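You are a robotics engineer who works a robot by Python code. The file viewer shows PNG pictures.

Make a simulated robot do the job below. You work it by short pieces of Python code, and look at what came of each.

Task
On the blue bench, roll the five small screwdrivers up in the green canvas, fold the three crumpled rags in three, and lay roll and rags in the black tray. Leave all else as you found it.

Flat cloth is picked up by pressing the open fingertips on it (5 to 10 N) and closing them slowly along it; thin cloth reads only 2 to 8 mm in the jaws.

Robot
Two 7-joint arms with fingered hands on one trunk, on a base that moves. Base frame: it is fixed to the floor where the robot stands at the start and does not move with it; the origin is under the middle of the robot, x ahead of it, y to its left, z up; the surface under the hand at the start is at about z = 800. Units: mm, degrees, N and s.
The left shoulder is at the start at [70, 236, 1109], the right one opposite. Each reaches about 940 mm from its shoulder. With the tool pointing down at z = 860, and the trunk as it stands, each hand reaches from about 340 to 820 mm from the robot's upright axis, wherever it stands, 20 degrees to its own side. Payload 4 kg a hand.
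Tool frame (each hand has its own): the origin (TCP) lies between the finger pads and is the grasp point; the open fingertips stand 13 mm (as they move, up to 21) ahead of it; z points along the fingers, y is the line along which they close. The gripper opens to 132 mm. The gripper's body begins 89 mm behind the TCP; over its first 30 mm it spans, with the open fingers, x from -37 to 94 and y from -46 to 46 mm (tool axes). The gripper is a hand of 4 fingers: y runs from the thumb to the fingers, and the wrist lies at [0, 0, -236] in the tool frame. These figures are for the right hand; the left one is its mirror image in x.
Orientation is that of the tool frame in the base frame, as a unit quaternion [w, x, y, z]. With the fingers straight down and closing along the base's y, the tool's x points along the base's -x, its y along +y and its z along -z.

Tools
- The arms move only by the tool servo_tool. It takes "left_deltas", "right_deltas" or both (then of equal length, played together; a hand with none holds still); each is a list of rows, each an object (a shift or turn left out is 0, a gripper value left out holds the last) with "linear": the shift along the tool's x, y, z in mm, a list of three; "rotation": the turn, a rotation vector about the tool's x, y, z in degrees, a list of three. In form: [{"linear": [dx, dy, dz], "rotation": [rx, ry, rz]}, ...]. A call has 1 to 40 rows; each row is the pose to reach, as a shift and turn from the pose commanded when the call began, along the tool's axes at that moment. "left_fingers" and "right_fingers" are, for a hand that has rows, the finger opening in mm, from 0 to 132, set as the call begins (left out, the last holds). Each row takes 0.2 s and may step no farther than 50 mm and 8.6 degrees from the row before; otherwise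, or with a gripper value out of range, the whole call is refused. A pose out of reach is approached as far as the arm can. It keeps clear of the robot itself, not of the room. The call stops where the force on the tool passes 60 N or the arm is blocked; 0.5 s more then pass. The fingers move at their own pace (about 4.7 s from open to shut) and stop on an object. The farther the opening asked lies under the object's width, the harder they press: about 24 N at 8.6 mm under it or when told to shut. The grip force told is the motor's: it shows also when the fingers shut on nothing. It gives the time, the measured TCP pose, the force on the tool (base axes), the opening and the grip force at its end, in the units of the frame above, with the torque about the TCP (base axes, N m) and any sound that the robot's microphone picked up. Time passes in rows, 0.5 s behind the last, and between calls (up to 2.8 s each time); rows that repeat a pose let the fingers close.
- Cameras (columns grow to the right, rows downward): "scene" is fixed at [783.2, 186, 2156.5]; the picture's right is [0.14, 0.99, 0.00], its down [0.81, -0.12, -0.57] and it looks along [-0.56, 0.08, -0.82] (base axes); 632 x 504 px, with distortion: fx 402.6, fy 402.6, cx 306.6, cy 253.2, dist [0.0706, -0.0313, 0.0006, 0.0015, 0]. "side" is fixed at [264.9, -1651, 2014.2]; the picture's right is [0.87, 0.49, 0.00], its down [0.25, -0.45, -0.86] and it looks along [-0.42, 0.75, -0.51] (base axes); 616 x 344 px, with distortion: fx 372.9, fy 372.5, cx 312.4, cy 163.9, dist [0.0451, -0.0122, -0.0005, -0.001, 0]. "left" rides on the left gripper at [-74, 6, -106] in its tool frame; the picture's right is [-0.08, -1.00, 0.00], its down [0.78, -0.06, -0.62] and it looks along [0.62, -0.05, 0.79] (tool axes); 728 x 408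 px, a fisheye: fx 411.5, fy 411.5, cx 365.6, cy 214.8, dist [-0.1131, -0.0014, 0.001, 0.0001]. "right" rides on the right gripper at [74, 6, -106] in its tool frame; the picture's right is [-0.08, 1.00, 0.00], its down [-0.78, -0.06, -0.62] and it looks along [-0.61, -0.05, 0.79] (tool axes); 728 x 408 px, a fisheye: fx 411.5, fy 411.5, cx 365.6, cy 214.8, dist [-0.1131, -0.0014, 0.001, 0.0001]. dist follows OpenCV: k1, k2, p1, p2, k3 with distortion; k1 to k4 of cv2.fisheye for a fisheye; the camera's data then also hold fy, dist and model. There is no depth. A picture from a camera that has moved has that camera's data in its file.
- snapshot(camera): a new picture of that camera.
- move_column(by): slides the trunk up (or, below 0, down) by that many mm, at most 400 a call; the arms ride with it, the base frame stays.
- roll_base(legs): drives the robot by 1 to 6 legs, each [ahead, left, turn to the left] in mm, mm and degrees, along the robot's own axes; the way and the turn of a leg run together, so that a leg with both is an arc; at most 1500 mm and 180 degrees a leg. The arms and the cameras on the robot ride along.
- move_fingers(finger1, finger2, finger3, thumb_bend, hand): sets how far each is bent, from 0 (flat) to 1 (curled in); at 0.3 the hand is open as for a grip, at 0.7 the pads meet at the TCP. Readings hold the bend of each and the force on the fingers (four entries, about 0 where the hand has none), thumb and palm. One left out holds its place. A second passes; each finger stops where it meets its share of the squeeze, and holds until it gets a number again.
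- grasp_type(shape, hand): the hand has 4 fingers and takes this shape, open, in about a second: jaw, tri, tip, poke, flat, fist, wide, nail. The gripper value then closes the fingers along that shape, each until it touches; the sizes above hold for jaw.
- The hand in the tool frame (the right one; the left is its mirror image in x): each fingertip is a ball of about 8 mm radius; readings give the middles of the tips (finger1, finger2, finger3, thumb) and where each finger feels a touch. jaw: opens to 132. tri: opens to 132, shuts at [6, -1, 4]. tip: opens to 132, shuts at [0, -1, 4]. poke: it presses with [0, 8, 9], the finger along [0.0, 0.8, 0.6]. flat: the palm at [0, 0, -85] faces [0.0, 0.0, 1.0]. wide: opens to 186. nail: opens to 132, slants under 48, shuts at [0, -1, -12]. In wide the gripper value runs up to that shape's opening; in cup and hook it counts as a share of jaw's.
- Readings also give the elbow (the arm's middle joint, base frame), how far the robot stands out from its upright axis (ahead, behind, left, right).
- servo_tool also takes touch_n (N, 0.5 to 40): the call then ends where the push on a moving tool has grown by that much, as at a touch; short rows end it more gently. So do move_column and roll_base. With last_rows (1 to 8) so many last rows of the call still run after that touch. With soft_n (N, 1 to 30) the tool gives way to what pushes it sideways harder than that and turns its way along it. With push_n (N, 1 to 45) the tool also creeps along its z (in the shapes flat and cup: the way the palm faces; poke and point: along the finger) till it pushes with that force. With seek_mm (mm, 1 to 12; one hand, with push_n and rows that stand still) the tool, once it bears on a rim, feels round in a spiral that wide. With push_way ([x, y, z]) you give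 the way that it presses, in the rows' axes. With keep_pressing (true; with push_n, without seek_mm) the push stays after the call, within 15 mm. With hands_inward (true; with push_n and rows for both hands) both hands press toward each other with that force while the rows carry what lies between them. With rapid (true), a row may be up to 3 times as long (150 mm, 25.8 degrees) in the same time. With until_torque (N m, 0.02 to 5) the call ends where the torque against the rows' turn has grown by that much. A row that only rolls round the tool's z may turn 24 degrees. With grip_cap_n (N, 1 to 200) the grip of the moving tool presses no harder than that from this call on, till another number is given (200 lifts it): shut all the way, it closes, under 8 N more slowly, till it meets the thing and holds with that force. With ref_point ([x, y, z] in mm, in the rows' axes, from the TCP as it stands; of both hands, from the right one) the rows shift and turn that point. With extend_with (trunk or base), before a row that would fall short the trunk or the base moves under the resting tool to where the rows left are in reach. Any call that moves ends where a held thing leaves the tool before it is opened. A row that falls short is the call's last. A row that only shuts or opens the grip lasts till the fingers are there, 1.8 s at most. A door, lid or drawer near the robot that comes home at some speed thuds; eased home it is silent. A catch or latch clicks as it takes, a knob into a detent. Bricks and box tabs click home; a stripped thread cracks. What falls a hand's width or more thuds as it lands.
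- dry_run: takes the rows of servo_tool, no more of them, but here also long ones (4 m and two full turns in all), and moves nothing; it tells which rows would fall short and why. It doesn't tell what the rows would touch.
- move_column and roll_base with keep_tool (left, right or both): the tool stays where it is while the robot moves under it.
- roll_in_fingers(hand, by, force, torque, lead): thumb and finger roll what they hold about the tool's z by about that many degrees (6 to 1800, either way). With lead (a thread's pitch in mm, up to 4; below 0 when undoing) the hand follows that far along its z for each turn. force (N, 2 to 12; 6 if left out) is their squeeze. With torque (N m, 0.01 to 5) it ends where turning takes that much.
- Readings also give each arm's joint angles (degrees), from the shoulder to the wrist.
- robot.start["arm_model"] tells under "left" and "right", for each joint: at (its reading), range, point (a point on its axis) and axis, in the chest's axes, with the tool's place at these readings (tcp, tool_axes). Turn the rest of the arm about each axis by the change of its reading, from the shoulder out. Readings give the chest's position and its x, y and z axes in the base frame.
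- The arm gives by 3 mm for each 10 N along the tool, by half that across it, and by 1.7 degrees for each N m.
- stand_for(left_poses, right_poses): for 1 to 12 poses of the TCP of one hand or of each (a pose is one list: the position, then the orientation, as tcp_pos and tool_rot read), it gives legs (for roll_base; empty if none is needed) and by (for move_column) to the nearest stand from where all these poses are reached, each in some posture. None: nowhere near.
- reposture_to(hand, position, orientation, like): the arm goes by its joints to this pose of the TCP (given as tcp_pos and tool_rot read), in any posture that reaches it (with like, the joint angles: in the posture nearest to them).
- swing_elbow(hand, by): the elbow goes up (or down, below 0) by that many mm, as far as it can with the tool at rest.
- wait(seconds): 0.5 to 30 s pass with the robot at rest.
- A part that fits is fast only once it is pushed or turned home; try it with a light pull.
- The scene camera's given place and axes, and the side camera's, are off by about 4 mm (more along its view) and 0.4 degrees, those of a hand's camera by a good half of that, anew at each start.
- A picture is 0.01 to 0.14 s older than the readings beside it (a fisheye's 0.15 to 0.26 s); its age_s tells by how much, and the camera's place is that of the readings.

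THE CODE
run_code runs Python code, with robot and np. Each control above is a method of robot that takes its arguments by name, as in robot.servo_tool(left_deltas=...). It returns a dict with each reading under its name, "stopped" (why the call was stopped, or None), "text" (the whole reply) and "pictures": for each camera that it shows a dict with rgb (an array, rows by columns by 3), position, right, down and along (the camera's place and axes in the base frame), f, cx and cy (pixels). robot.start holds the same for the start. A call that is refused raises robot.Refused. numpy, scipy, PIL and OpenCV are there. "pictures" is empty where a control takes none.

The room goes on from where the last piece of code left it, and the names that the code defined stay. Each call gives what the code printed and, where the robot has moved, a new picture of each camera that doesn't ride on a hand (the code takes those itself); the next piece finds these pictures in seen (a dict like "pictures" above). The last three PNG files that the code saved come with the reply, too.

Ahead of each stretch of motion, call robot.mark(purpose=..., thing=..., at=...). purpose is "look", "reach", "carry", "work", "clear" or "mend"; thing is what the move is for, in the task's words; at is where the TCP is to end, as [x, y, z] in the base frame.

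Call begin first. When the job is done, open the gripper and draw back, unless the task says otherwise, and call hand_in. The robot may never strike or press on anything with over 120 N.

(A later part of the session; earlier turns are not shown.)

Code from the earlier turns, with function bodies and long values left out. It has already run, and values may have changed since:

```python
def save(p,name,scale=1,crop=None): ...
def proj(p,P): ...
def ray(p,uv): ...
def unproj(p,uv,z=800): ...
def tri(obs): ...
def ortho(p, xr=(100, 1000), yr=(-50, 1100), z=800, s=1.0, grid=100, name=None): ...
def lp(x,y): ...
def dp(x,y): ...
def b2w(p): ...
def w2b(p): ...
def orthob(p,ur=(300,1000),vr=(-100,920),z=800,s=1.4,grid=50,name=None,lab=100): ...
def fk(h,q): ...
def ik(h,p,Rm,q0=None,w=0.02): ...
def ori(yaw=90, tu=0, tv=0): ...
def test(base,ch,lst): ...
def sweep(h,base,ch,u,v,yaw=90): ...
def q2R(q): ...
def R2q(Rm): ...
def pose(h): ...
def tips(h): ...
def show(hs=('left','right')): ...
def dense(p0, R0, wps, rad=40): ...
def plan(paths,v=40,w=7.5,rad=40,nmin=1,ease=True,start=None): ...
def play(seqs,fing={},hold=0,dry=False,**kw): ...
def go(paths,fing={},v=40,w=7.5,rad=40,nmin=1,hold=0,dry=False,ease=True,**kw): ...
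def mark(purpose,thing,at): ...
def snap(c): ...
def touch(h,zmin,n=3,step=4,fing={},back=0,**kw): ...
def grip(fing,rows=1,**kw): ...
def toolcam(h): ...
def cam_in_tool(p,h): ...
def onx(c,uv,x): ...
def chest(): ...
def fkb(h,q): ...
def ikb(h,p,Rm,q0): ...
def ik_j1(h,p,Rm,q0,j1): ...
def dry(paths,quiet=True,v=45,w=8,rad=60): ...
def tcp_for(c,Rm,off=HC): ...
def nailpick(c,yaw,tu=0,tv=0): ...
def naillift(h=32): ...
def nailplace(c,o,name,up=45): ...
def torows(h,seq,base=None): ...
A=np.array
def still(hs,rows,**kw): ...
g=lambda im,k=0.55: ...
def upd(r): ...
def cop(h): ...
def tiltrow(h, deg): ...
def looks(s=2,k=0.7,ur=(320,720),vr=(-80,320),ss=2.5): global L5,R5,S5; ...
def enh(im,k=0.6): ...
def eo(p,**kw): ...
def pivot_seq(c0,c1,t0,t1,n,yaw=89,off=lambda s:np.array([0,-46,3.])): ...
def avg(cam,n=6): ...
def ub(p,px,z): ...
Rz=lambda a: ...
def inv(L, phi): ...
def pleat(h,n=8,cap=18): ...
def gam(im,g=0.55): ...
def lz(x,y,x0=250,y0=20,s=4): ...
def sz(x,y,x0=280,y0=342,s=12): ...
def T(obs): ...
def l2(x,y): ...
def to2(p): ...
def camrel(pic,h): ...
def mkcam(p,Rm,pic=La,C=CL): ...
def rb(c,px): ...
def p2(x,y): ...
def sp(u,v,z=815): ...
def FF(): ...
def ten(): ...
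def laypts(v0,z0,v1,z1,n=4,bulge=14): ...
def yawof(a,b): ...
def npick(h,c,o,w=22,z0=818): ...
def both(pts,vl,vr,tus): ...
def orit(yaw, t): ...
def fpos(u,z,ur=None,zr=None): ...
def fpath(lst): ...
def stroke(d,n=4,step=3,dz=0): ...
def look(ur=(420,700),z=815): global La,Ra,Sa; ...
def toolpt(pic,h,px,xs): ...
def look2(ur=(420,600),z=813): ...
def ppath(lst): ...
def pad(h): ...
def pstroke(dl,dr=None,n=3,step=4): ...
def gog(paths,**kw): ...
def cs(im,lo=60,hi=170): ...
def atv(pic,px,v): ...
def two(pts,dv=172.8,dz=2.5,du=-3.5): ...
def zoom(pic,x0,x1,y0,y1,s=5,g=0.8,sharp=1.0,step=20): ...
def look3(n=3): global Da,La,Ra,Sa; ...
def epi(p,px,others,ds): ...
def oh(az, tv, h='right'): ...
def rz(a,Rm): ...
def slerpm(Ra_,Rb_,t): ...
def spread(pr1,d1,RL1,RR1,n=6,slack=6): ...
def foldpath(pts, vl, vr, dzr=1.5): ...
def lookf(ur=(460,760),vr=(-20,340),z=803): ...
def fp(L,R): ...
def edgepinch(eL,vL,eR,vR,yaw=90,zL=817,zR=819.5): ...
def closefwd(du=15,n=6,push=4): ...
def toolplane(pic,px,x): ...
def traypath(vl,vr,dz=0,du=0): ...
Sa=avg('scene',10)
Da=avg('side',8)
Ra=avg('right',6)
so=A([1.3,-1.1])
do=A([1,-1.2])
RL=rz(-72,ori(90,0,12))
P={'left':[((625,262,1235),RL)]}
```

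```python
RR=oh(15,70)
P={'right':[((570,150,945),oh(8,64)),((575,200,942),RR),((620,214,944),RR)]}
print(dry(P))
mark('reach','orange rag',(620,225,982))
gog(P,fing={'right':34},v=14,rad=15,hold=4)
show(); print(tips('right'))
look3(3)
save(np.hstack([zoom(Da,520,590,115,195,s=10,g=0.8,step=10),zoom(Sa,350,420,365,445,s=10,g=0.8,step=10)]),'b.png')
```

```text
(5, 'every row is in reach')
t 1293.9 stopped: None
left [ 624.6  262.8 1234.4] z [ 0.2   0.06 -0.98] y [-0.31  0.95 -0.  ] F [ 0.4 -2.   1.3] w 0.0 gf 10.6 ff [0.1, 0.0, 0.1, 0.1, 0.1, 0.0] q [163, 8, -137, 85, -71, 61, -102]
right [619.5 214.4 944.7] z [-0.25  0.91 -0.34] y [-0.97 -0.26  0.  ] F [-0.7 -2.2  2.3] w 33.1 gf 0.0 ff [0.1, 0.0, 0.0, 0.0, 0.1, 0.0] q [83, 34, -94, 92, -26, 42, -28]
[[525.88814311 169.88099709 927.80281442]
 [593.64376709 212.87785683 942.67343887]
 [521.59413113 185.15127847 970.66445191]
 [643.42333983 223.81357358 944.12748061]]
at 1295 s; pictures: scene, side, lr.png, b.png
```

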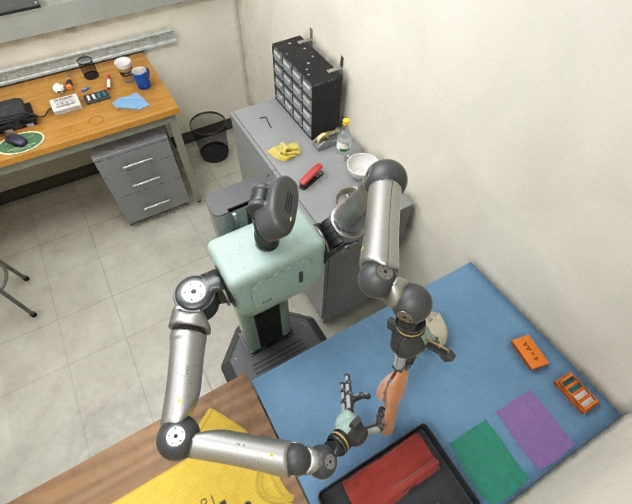

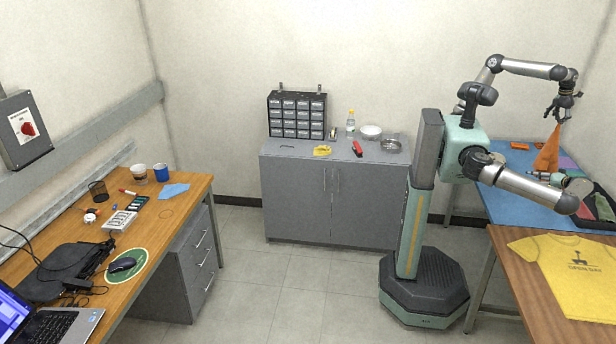

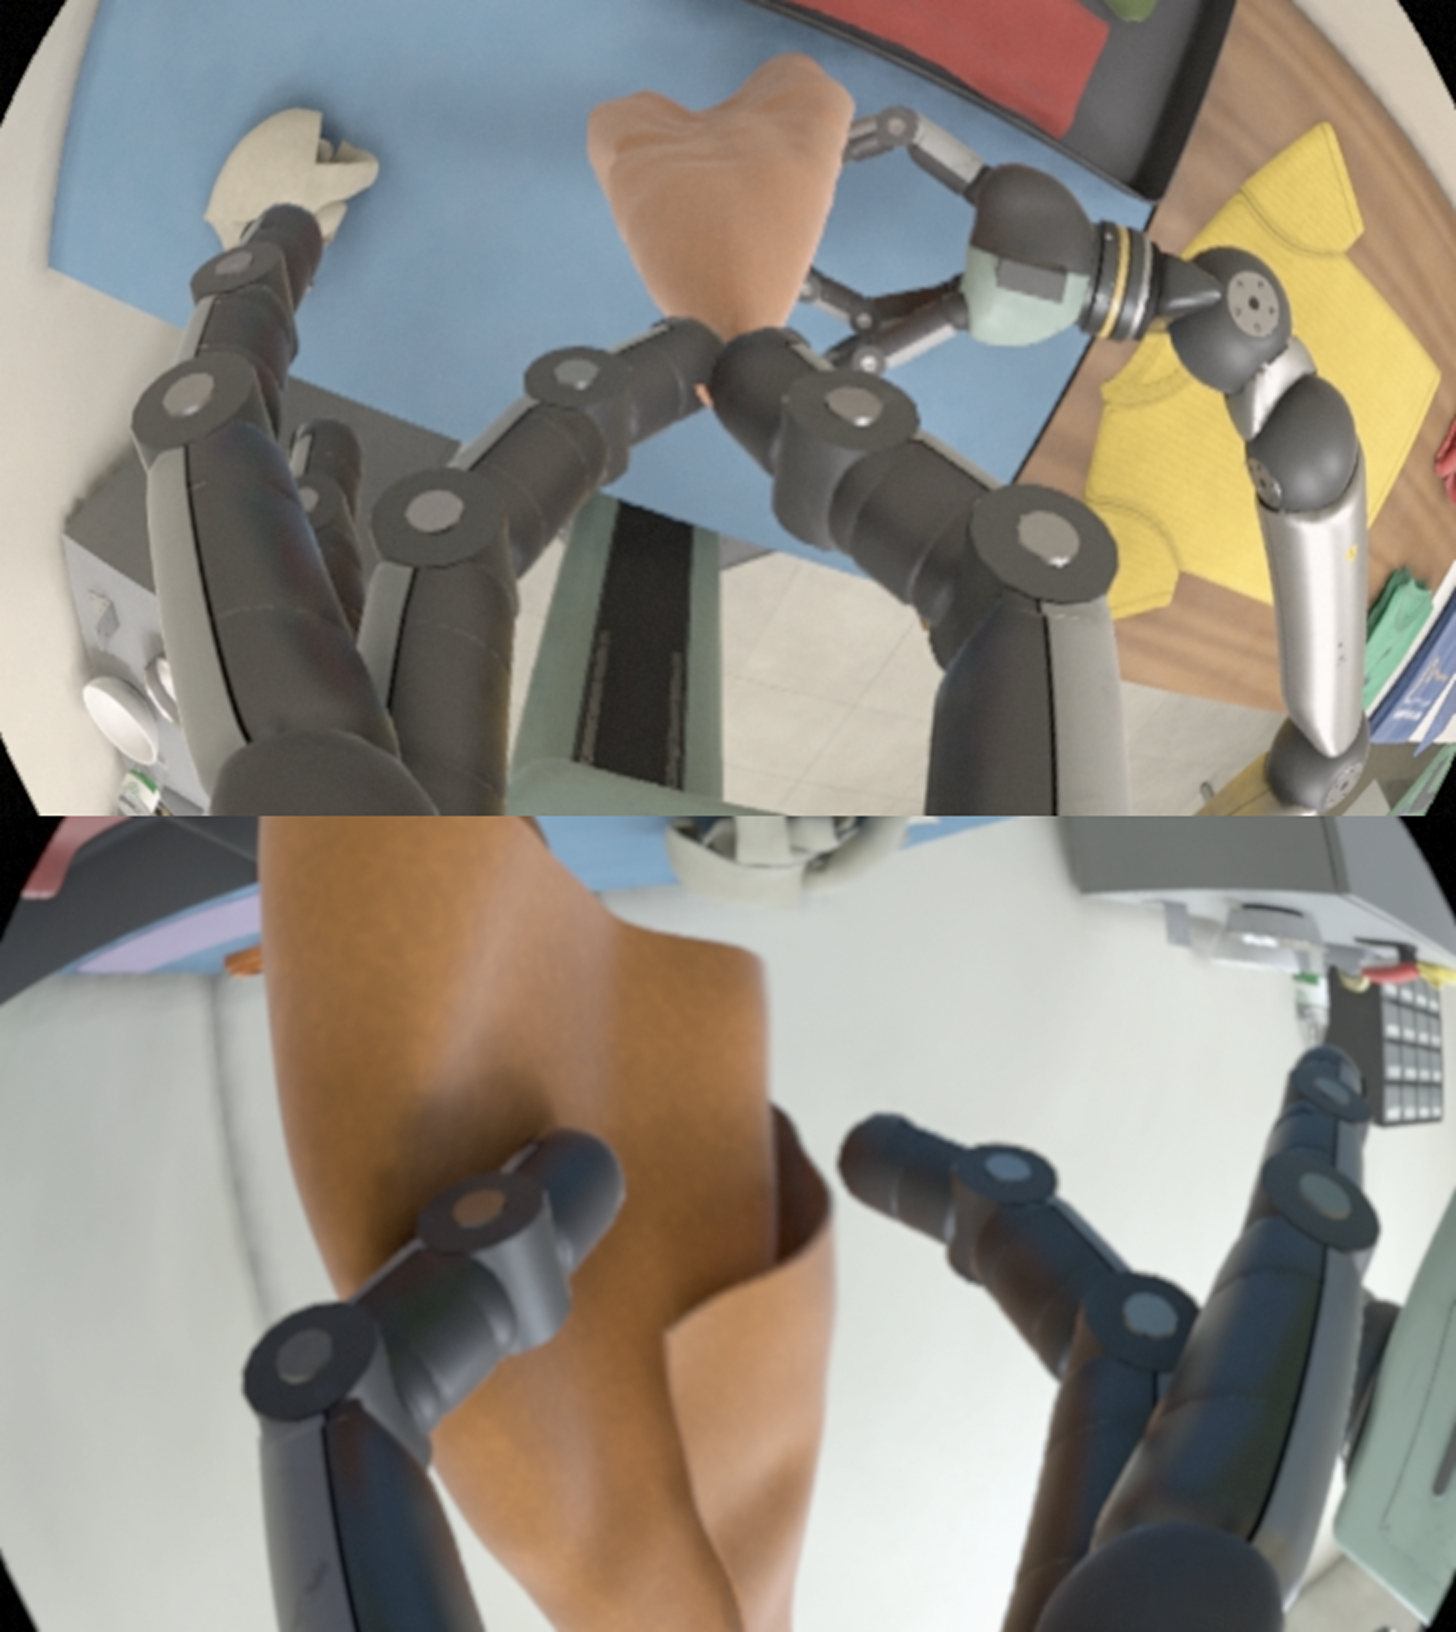

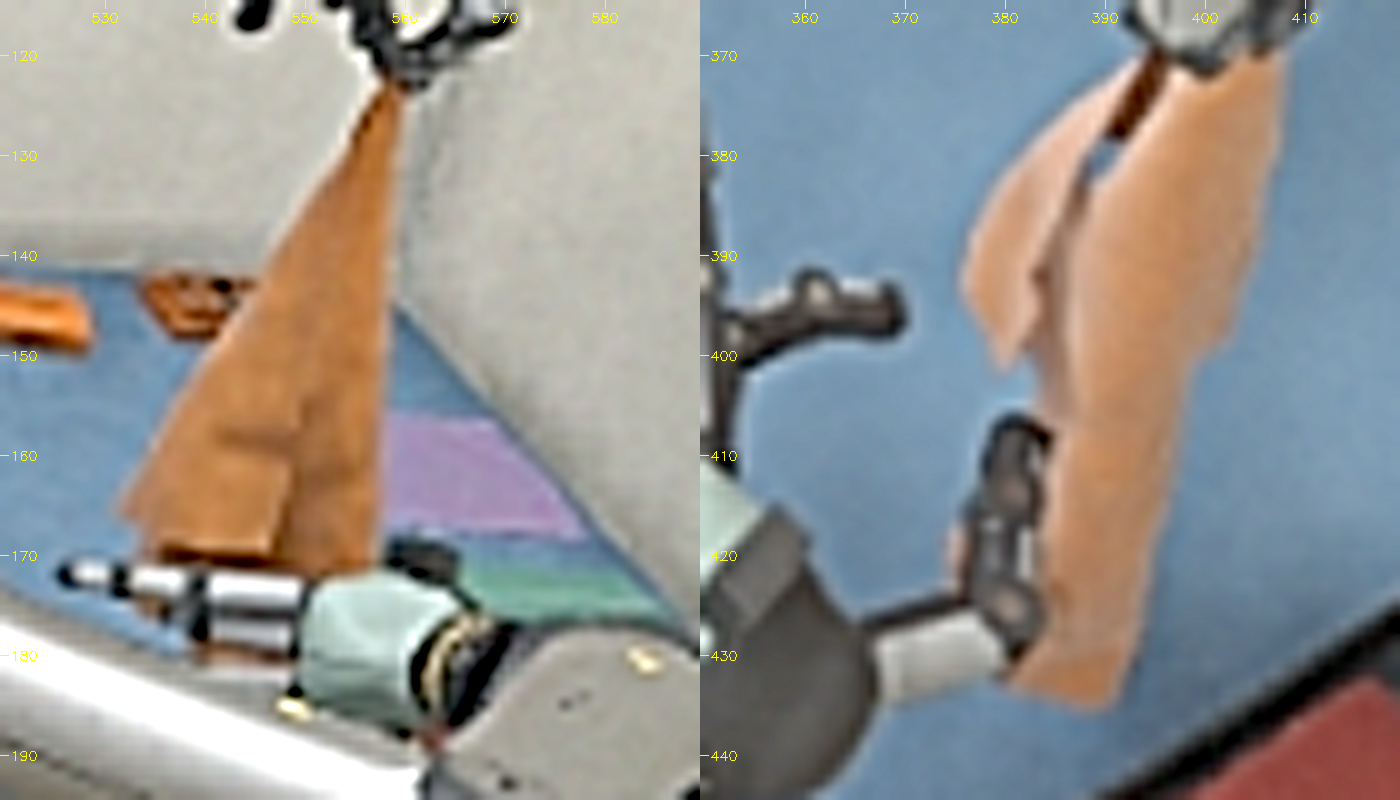

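```python
print(T([(Ra,(333,259)),(Sa,A((379.8,401.4))+so)]),T([(Ra,(333,259)),(Da,A((546.3,169.8))+do)]))
epi(Ra,(333,259),[Da,Sa],[130,140,150,160,170])
epi(Ra,(388,226),[Da,Sa],[140,150,160,170,180])
epi(Ra,(416,195),[Da,Sa],[160,170,180,190,200])
for t in tips('right')[[1,3]]: print(proj(Sa,b2w(t)),proj(Ra,b2w(t)))
```

```text
(array([628.1, 228.2, 970.8]), ([array([5.3, 0. ]), array([0.5, 0.6])],)) (array([629.4, 227. , 969.4]), ([array([ 2. , -1.8]), array([ 0.2, -0.1])],))
130 [632. 212. 963.] [[548.8, 171.1], [377.2, 405.9]]
140 [631. 221. 967.] [[548.2, 169.6], [379.8, 403.5]]
150 [630. 230. 971.] [[547.5, 168.0], [382.4, 401.2]]
160 [629. 239. 975.] [[546.9, 166.4], [385.1, 398.8]]
170 [628. 248. 979.] [[546.2, 164.9], [387.7, 396.4]]
140 [611. 220. 958.] [[543.5, 170.7], [375.2, 398.0]]
150 [608. 229. 962.] [[542.5, 169.2], [377.4, 395.3]]
160 [606. 239. 965.] [[541.6, 167.8], [379.7, 392.6]]
170 [604. 248. 968.] [[540.6, 166.3], [381.9, 389.9]]
180 [601. 257. 972.] [[539.7, 164.9], [384.2, 387.2]]
160 [594. 238. 954.] [[538.5, 169.4], [376.7, 390.0]]
170 [591. 247. 957.] [[537.3, 168.0], [378.7, 387.2]]
180 [587. 257. 960.] [[536.2, 166.7], [380.8, 384.3]]
190 [584. 266. 962.] [[535.1, 165.3], [382.8, 381.6]]
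200 [581. 275. 965.] [[534.0, 164.0], [384.8, 378.8]]
[368.88873396 395.37338208] [442.48356038 180.31514648]
[382.12068469 409.14619392] [286.91638704 196.90153725]
at 1295 s; pictures: none, as the robot has not moved
```

```python
RR=oh(32,68)
P={'right':[((623,227,948),oh(28,70)),((623,229,984),RR)]}
print(dry(P))
gog(P,v=10,rad=10,hold=3)
show(['right']); print(tips('right'))
look3(3)
save(np.hstack([zoom(Da,520,590,115,195,s=10,g=0.8,step=10),zoom(Sa,350,420,365,445,s=10,g=0.8,step=10)]),'b.png')
```

```text
(3, 'every row is in reach')
t 1296.7 stopped: None
right [622.9 229.3 984.2] z [-0.49  0.79 -0.37] y [-0.85 -0.53 -0.  ] F [-0.4 -2.   1.9] w 33.1 gf 0.1 ff [0.0, 0.0, 0.0, 0.1, 0.0, 0.0] q [94, 21, -101, 74, -32, 64, -36]
[[ 546.57945677  159.15227448  967.29423723]
 [ 598.65005647  220.30165248  981.78893342]
 [ 536.93204848  173.76319334 1009.51021244]
 [ 643.10926901  245.18983845  983.70377512]]
at 1298 s; pictures: scene, side, lr.png, b.png
```

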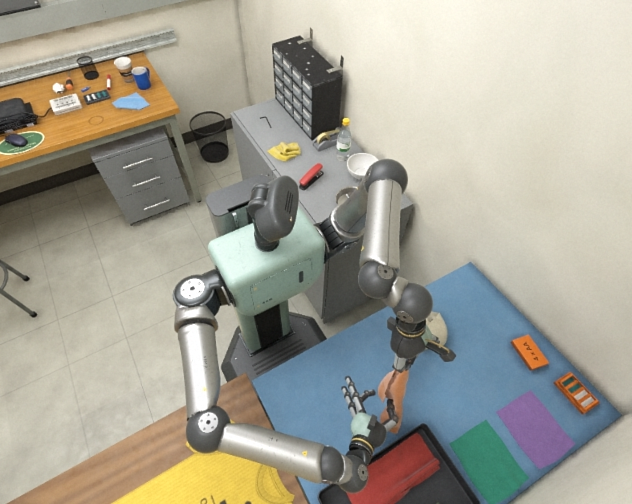

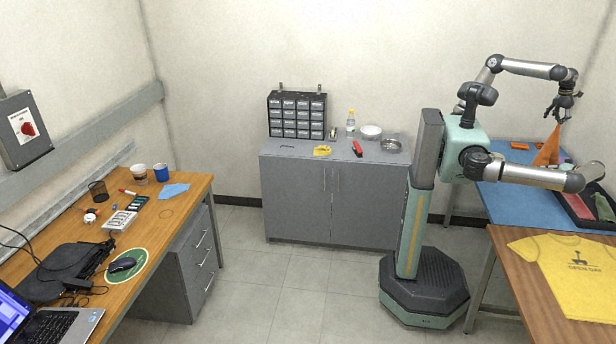

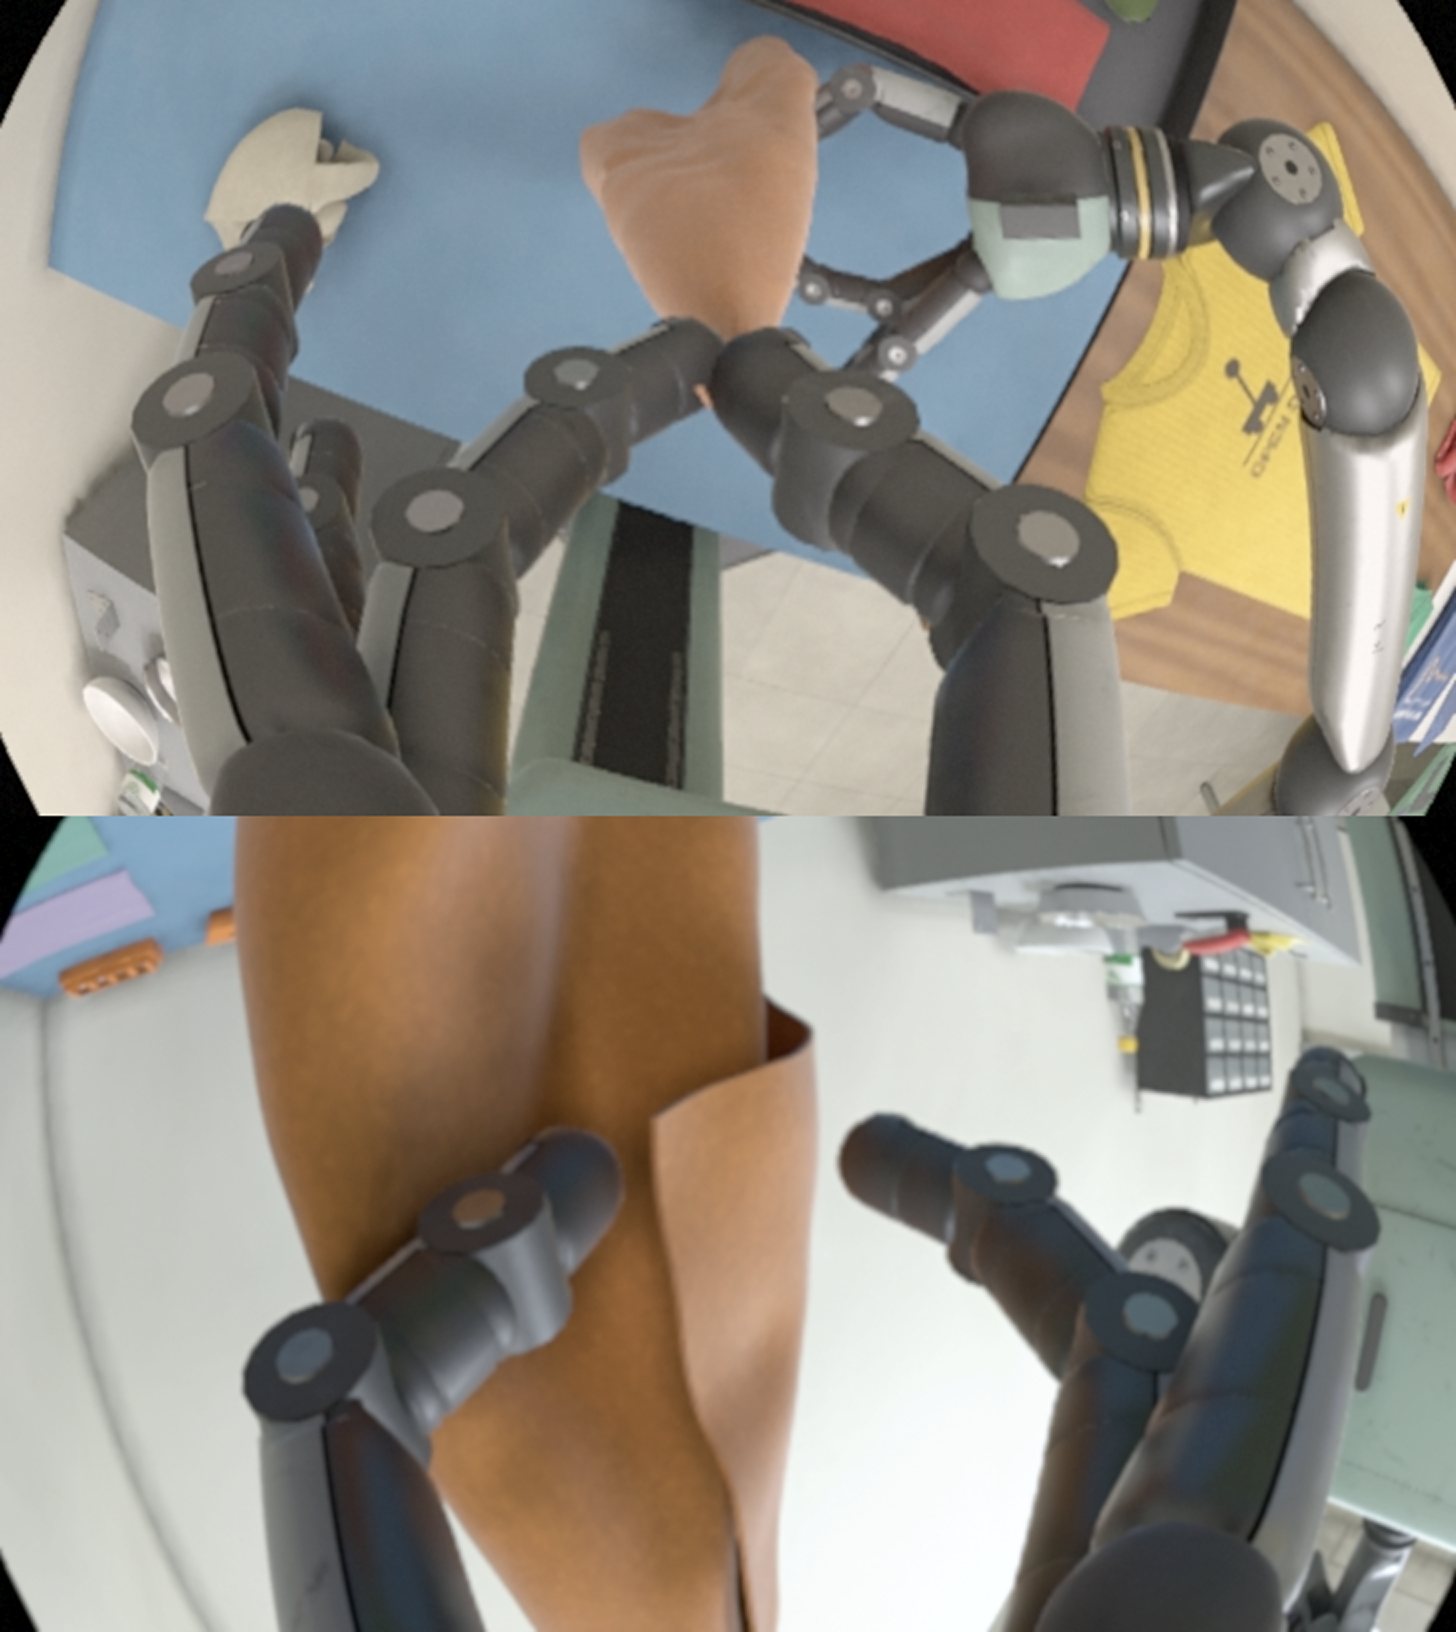

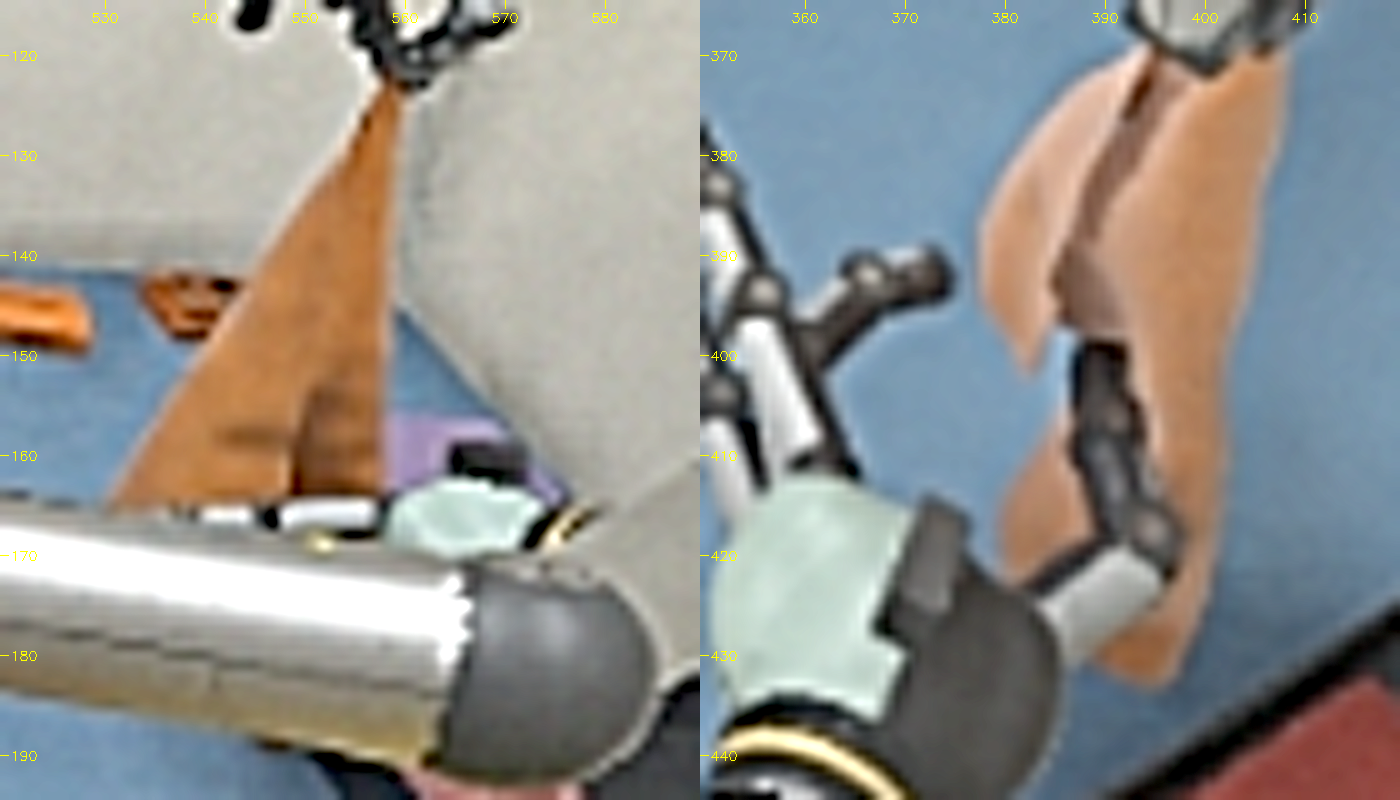

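```python
C=T([(Ra,(326,150)),(Sa,A((382.4,402.2))+so)]);print(C)
p,Rm=pose('right'); print((C[0]-p)@Rm)
tgt=p-Rm[:,1]*6+A([-0.53,0.85,0])*3+A([0,0,-1])
play({'right':[(p+(tgt-p)*k/4,Rm) for k in range(1,5)]},{'right':0},hold=6,grip_cap_n=24)
show()
look3(2)
```

```text
(array([631.9, 234. , 968.8]), ([array([ 2.6, -0.3]), array([0.3, 0.2])],))
[ 14.60030676 -10.11395435   5.06844328]
t 1300.1 stopped: None
left [ 624.6  263.  1234.2] z [ 0.2   0.06 -0.98] y [-0.31  0.95 -0.  ] F [ 0.7 -1.7  1.5] w 0.0 gf 10.6 ff [0.1, 0.1, 0.0, 0.1, 0.0, 0.1] q [163, 8, -137, 85, -71, 61, -102]
right [625.7 235.2 983.1] z [-0.49  0.79 -0.37] y [-0.85 -0.53 -0.  ] F [-0.4 -0.7  2.8] w 0.0 gf 24.3 ff [0.0, 0.0, 0.0, 0.0, 0.0, 0.1] q [93, 20, -101, 73, -32, 64, -35]
at 1301 s; pictures: scene, side, lr.png
```

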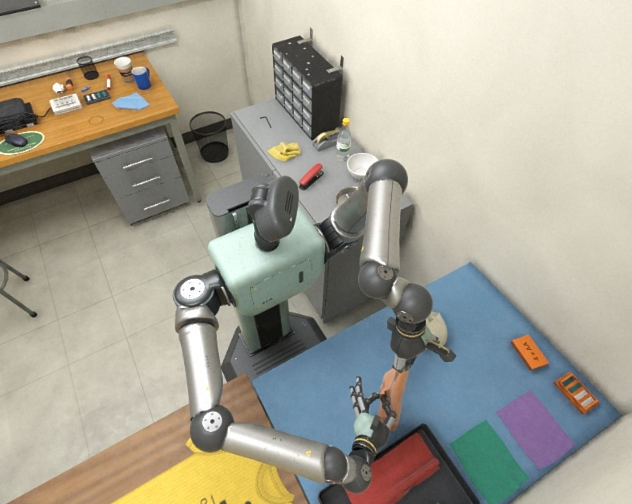

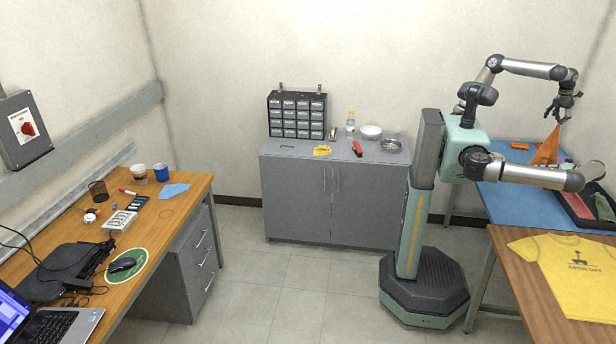

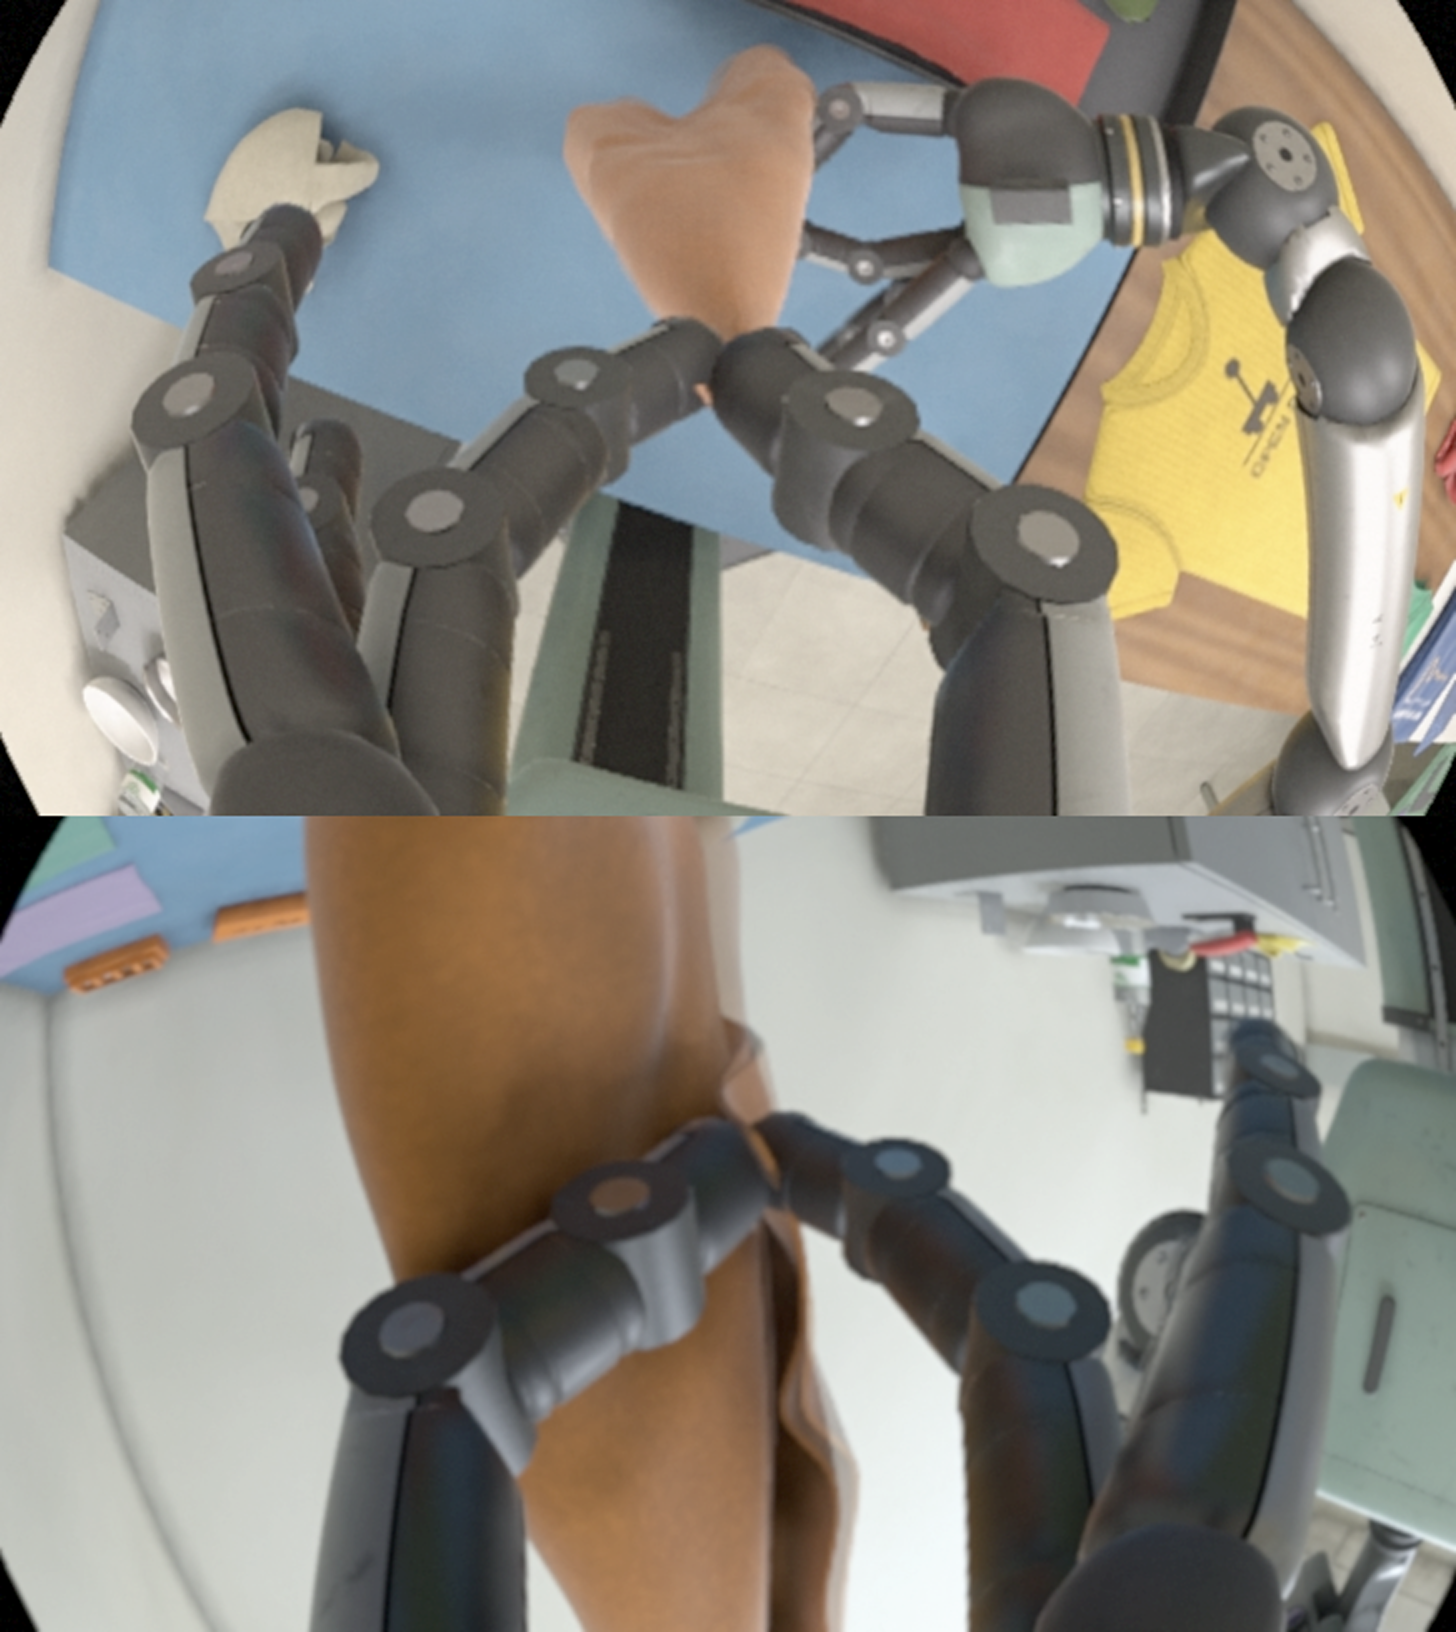

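```python
mark('work','orange rag',(640,42,1160))
P=spread((640,42,1160),240,ori(90,8,-20),ori(90,8,20),slack=8)
print(dry(P))
gog(P,v=20,w=5,hold=4)
show()
look3(3)
save(np.hstack([zoom(Da,520,616,115,215,s=8,g=0.8,step=10),zoom(Sa,300,440,350,470,s=7,g=0.8,step=10)[:800]]),'b.png')
```

```text
(10, 'every row is in reach')
t 1306.6 stopped: None
left [ 639.6  281.2 1160.5] z [ 0.14 -0.34 -0.93] y [-0.99 -0.05 -0.13] F [ 0.4 -0.1 -1. ] w 0.0 gf 11.1 ff [0.0, 0.0, 0.1, 0.0, 0.0, 0.0] q [144, 37, -116, 95, -70, 46, -24]
right [ 640.8   42.3 1160.2] z [ 0.13  0.34 -0.93] y [-0.99  0.05 -0.12] F [ 0.1 -0.8  1. ] w 0.0 gf 23.9 ff [0.0, 0.1, 0.0, 0.0, 0.1, 0.0] q [139, 31, -108, 93, -71, 44, -18]
at 1308 s; pictures: scene, side, lr.png, b.png
```

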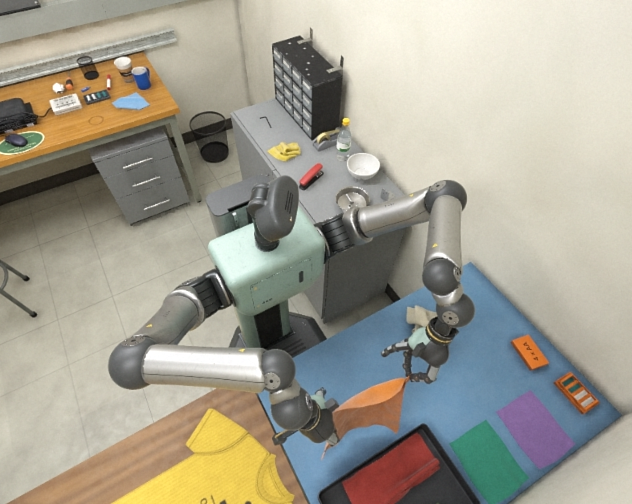

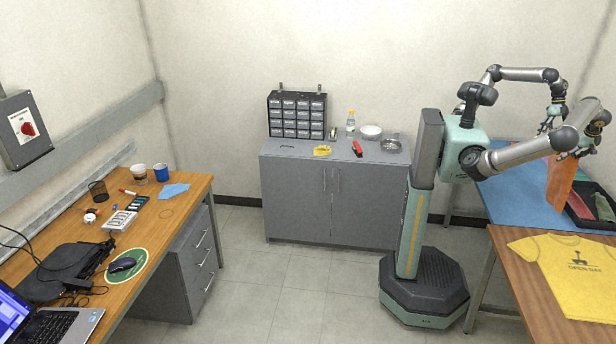

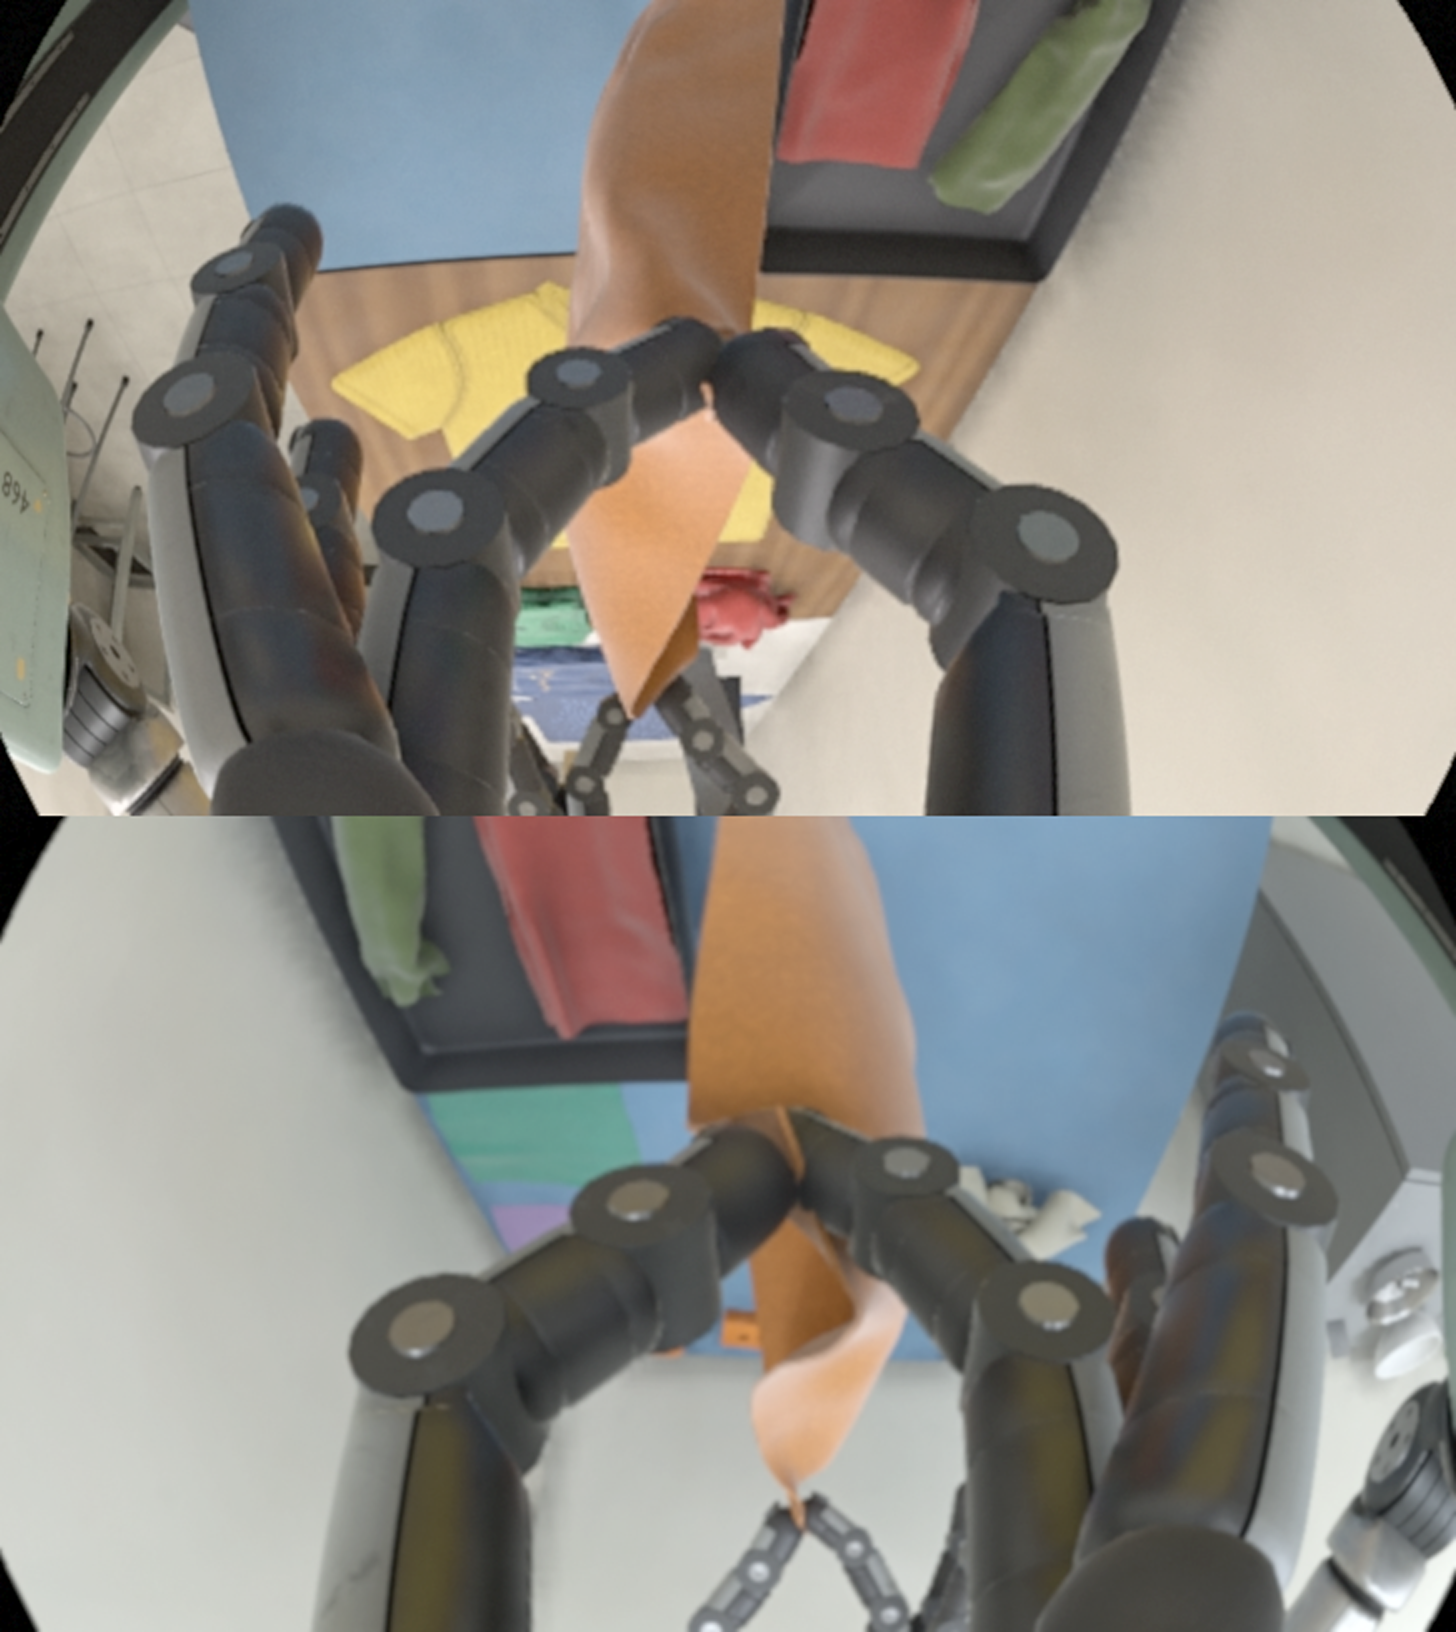

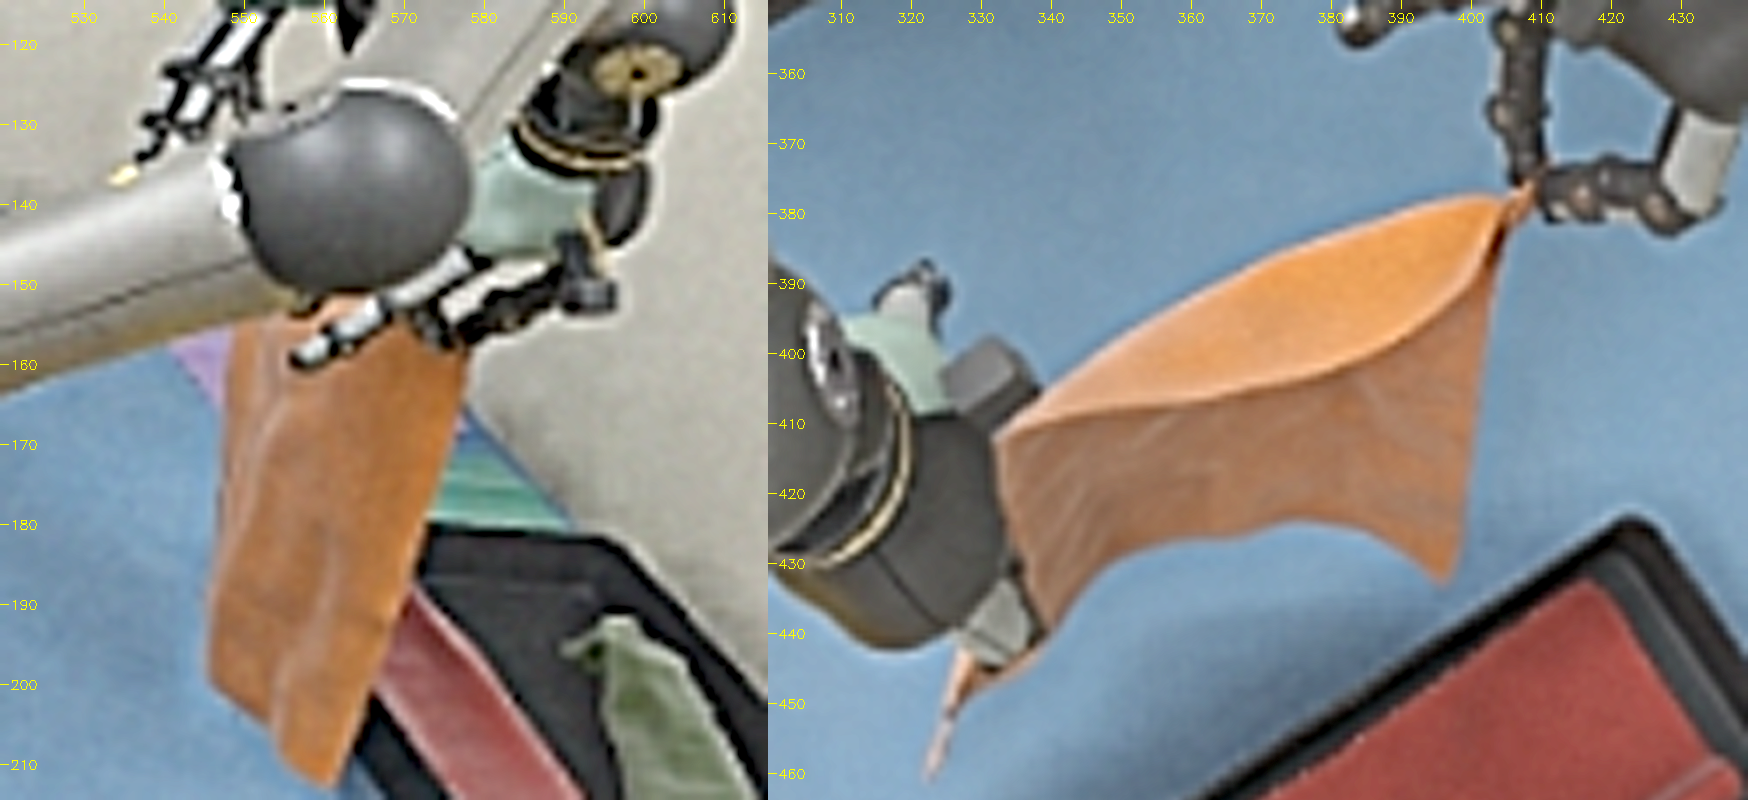

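```python
gog({'left':[((640,288,1160),ori(90,8,-20))],'right':[((640,36,1160),ori(90,8,20))]},v=4,hold=4)
show()
look3(3)
save(np.hstack([zoom(Da,520,616,115,225,s=8,g=0.8,step=10)[:840],zoom(Sa,300,440,350,470,s=7,g=0.8,step=10)]),'b.png')
```

```text
t 1310.2 stopped: None
left [ 640.6  287.7 1160.2] z [ 0.14 -0.34 -0.93] y [-0.99 -0.04 -0.13] F [ 0.7 -0.5 -1. ] w 0.0 gf 11.1 ff [0.0, 0.1, 0.0, 0.1, 0.1, 0.0] q [144, 37, -116, 95, -71, 46, -25]
right [ 640.9   36.3 1159.8] z [ 0.14  0.34 -0.93] y [-0.99  0.05 -0.14] F [ 0.1 -0.7  1.2] w 0.0 gf 23.7 ff [0.0, 0.1, 0.0, 0.1, 0.0, 0.1] q [139, 32, -108, 94, -71, 43, -18]
at 1310 s; pictures: scene, side, lr.png, b.png
```

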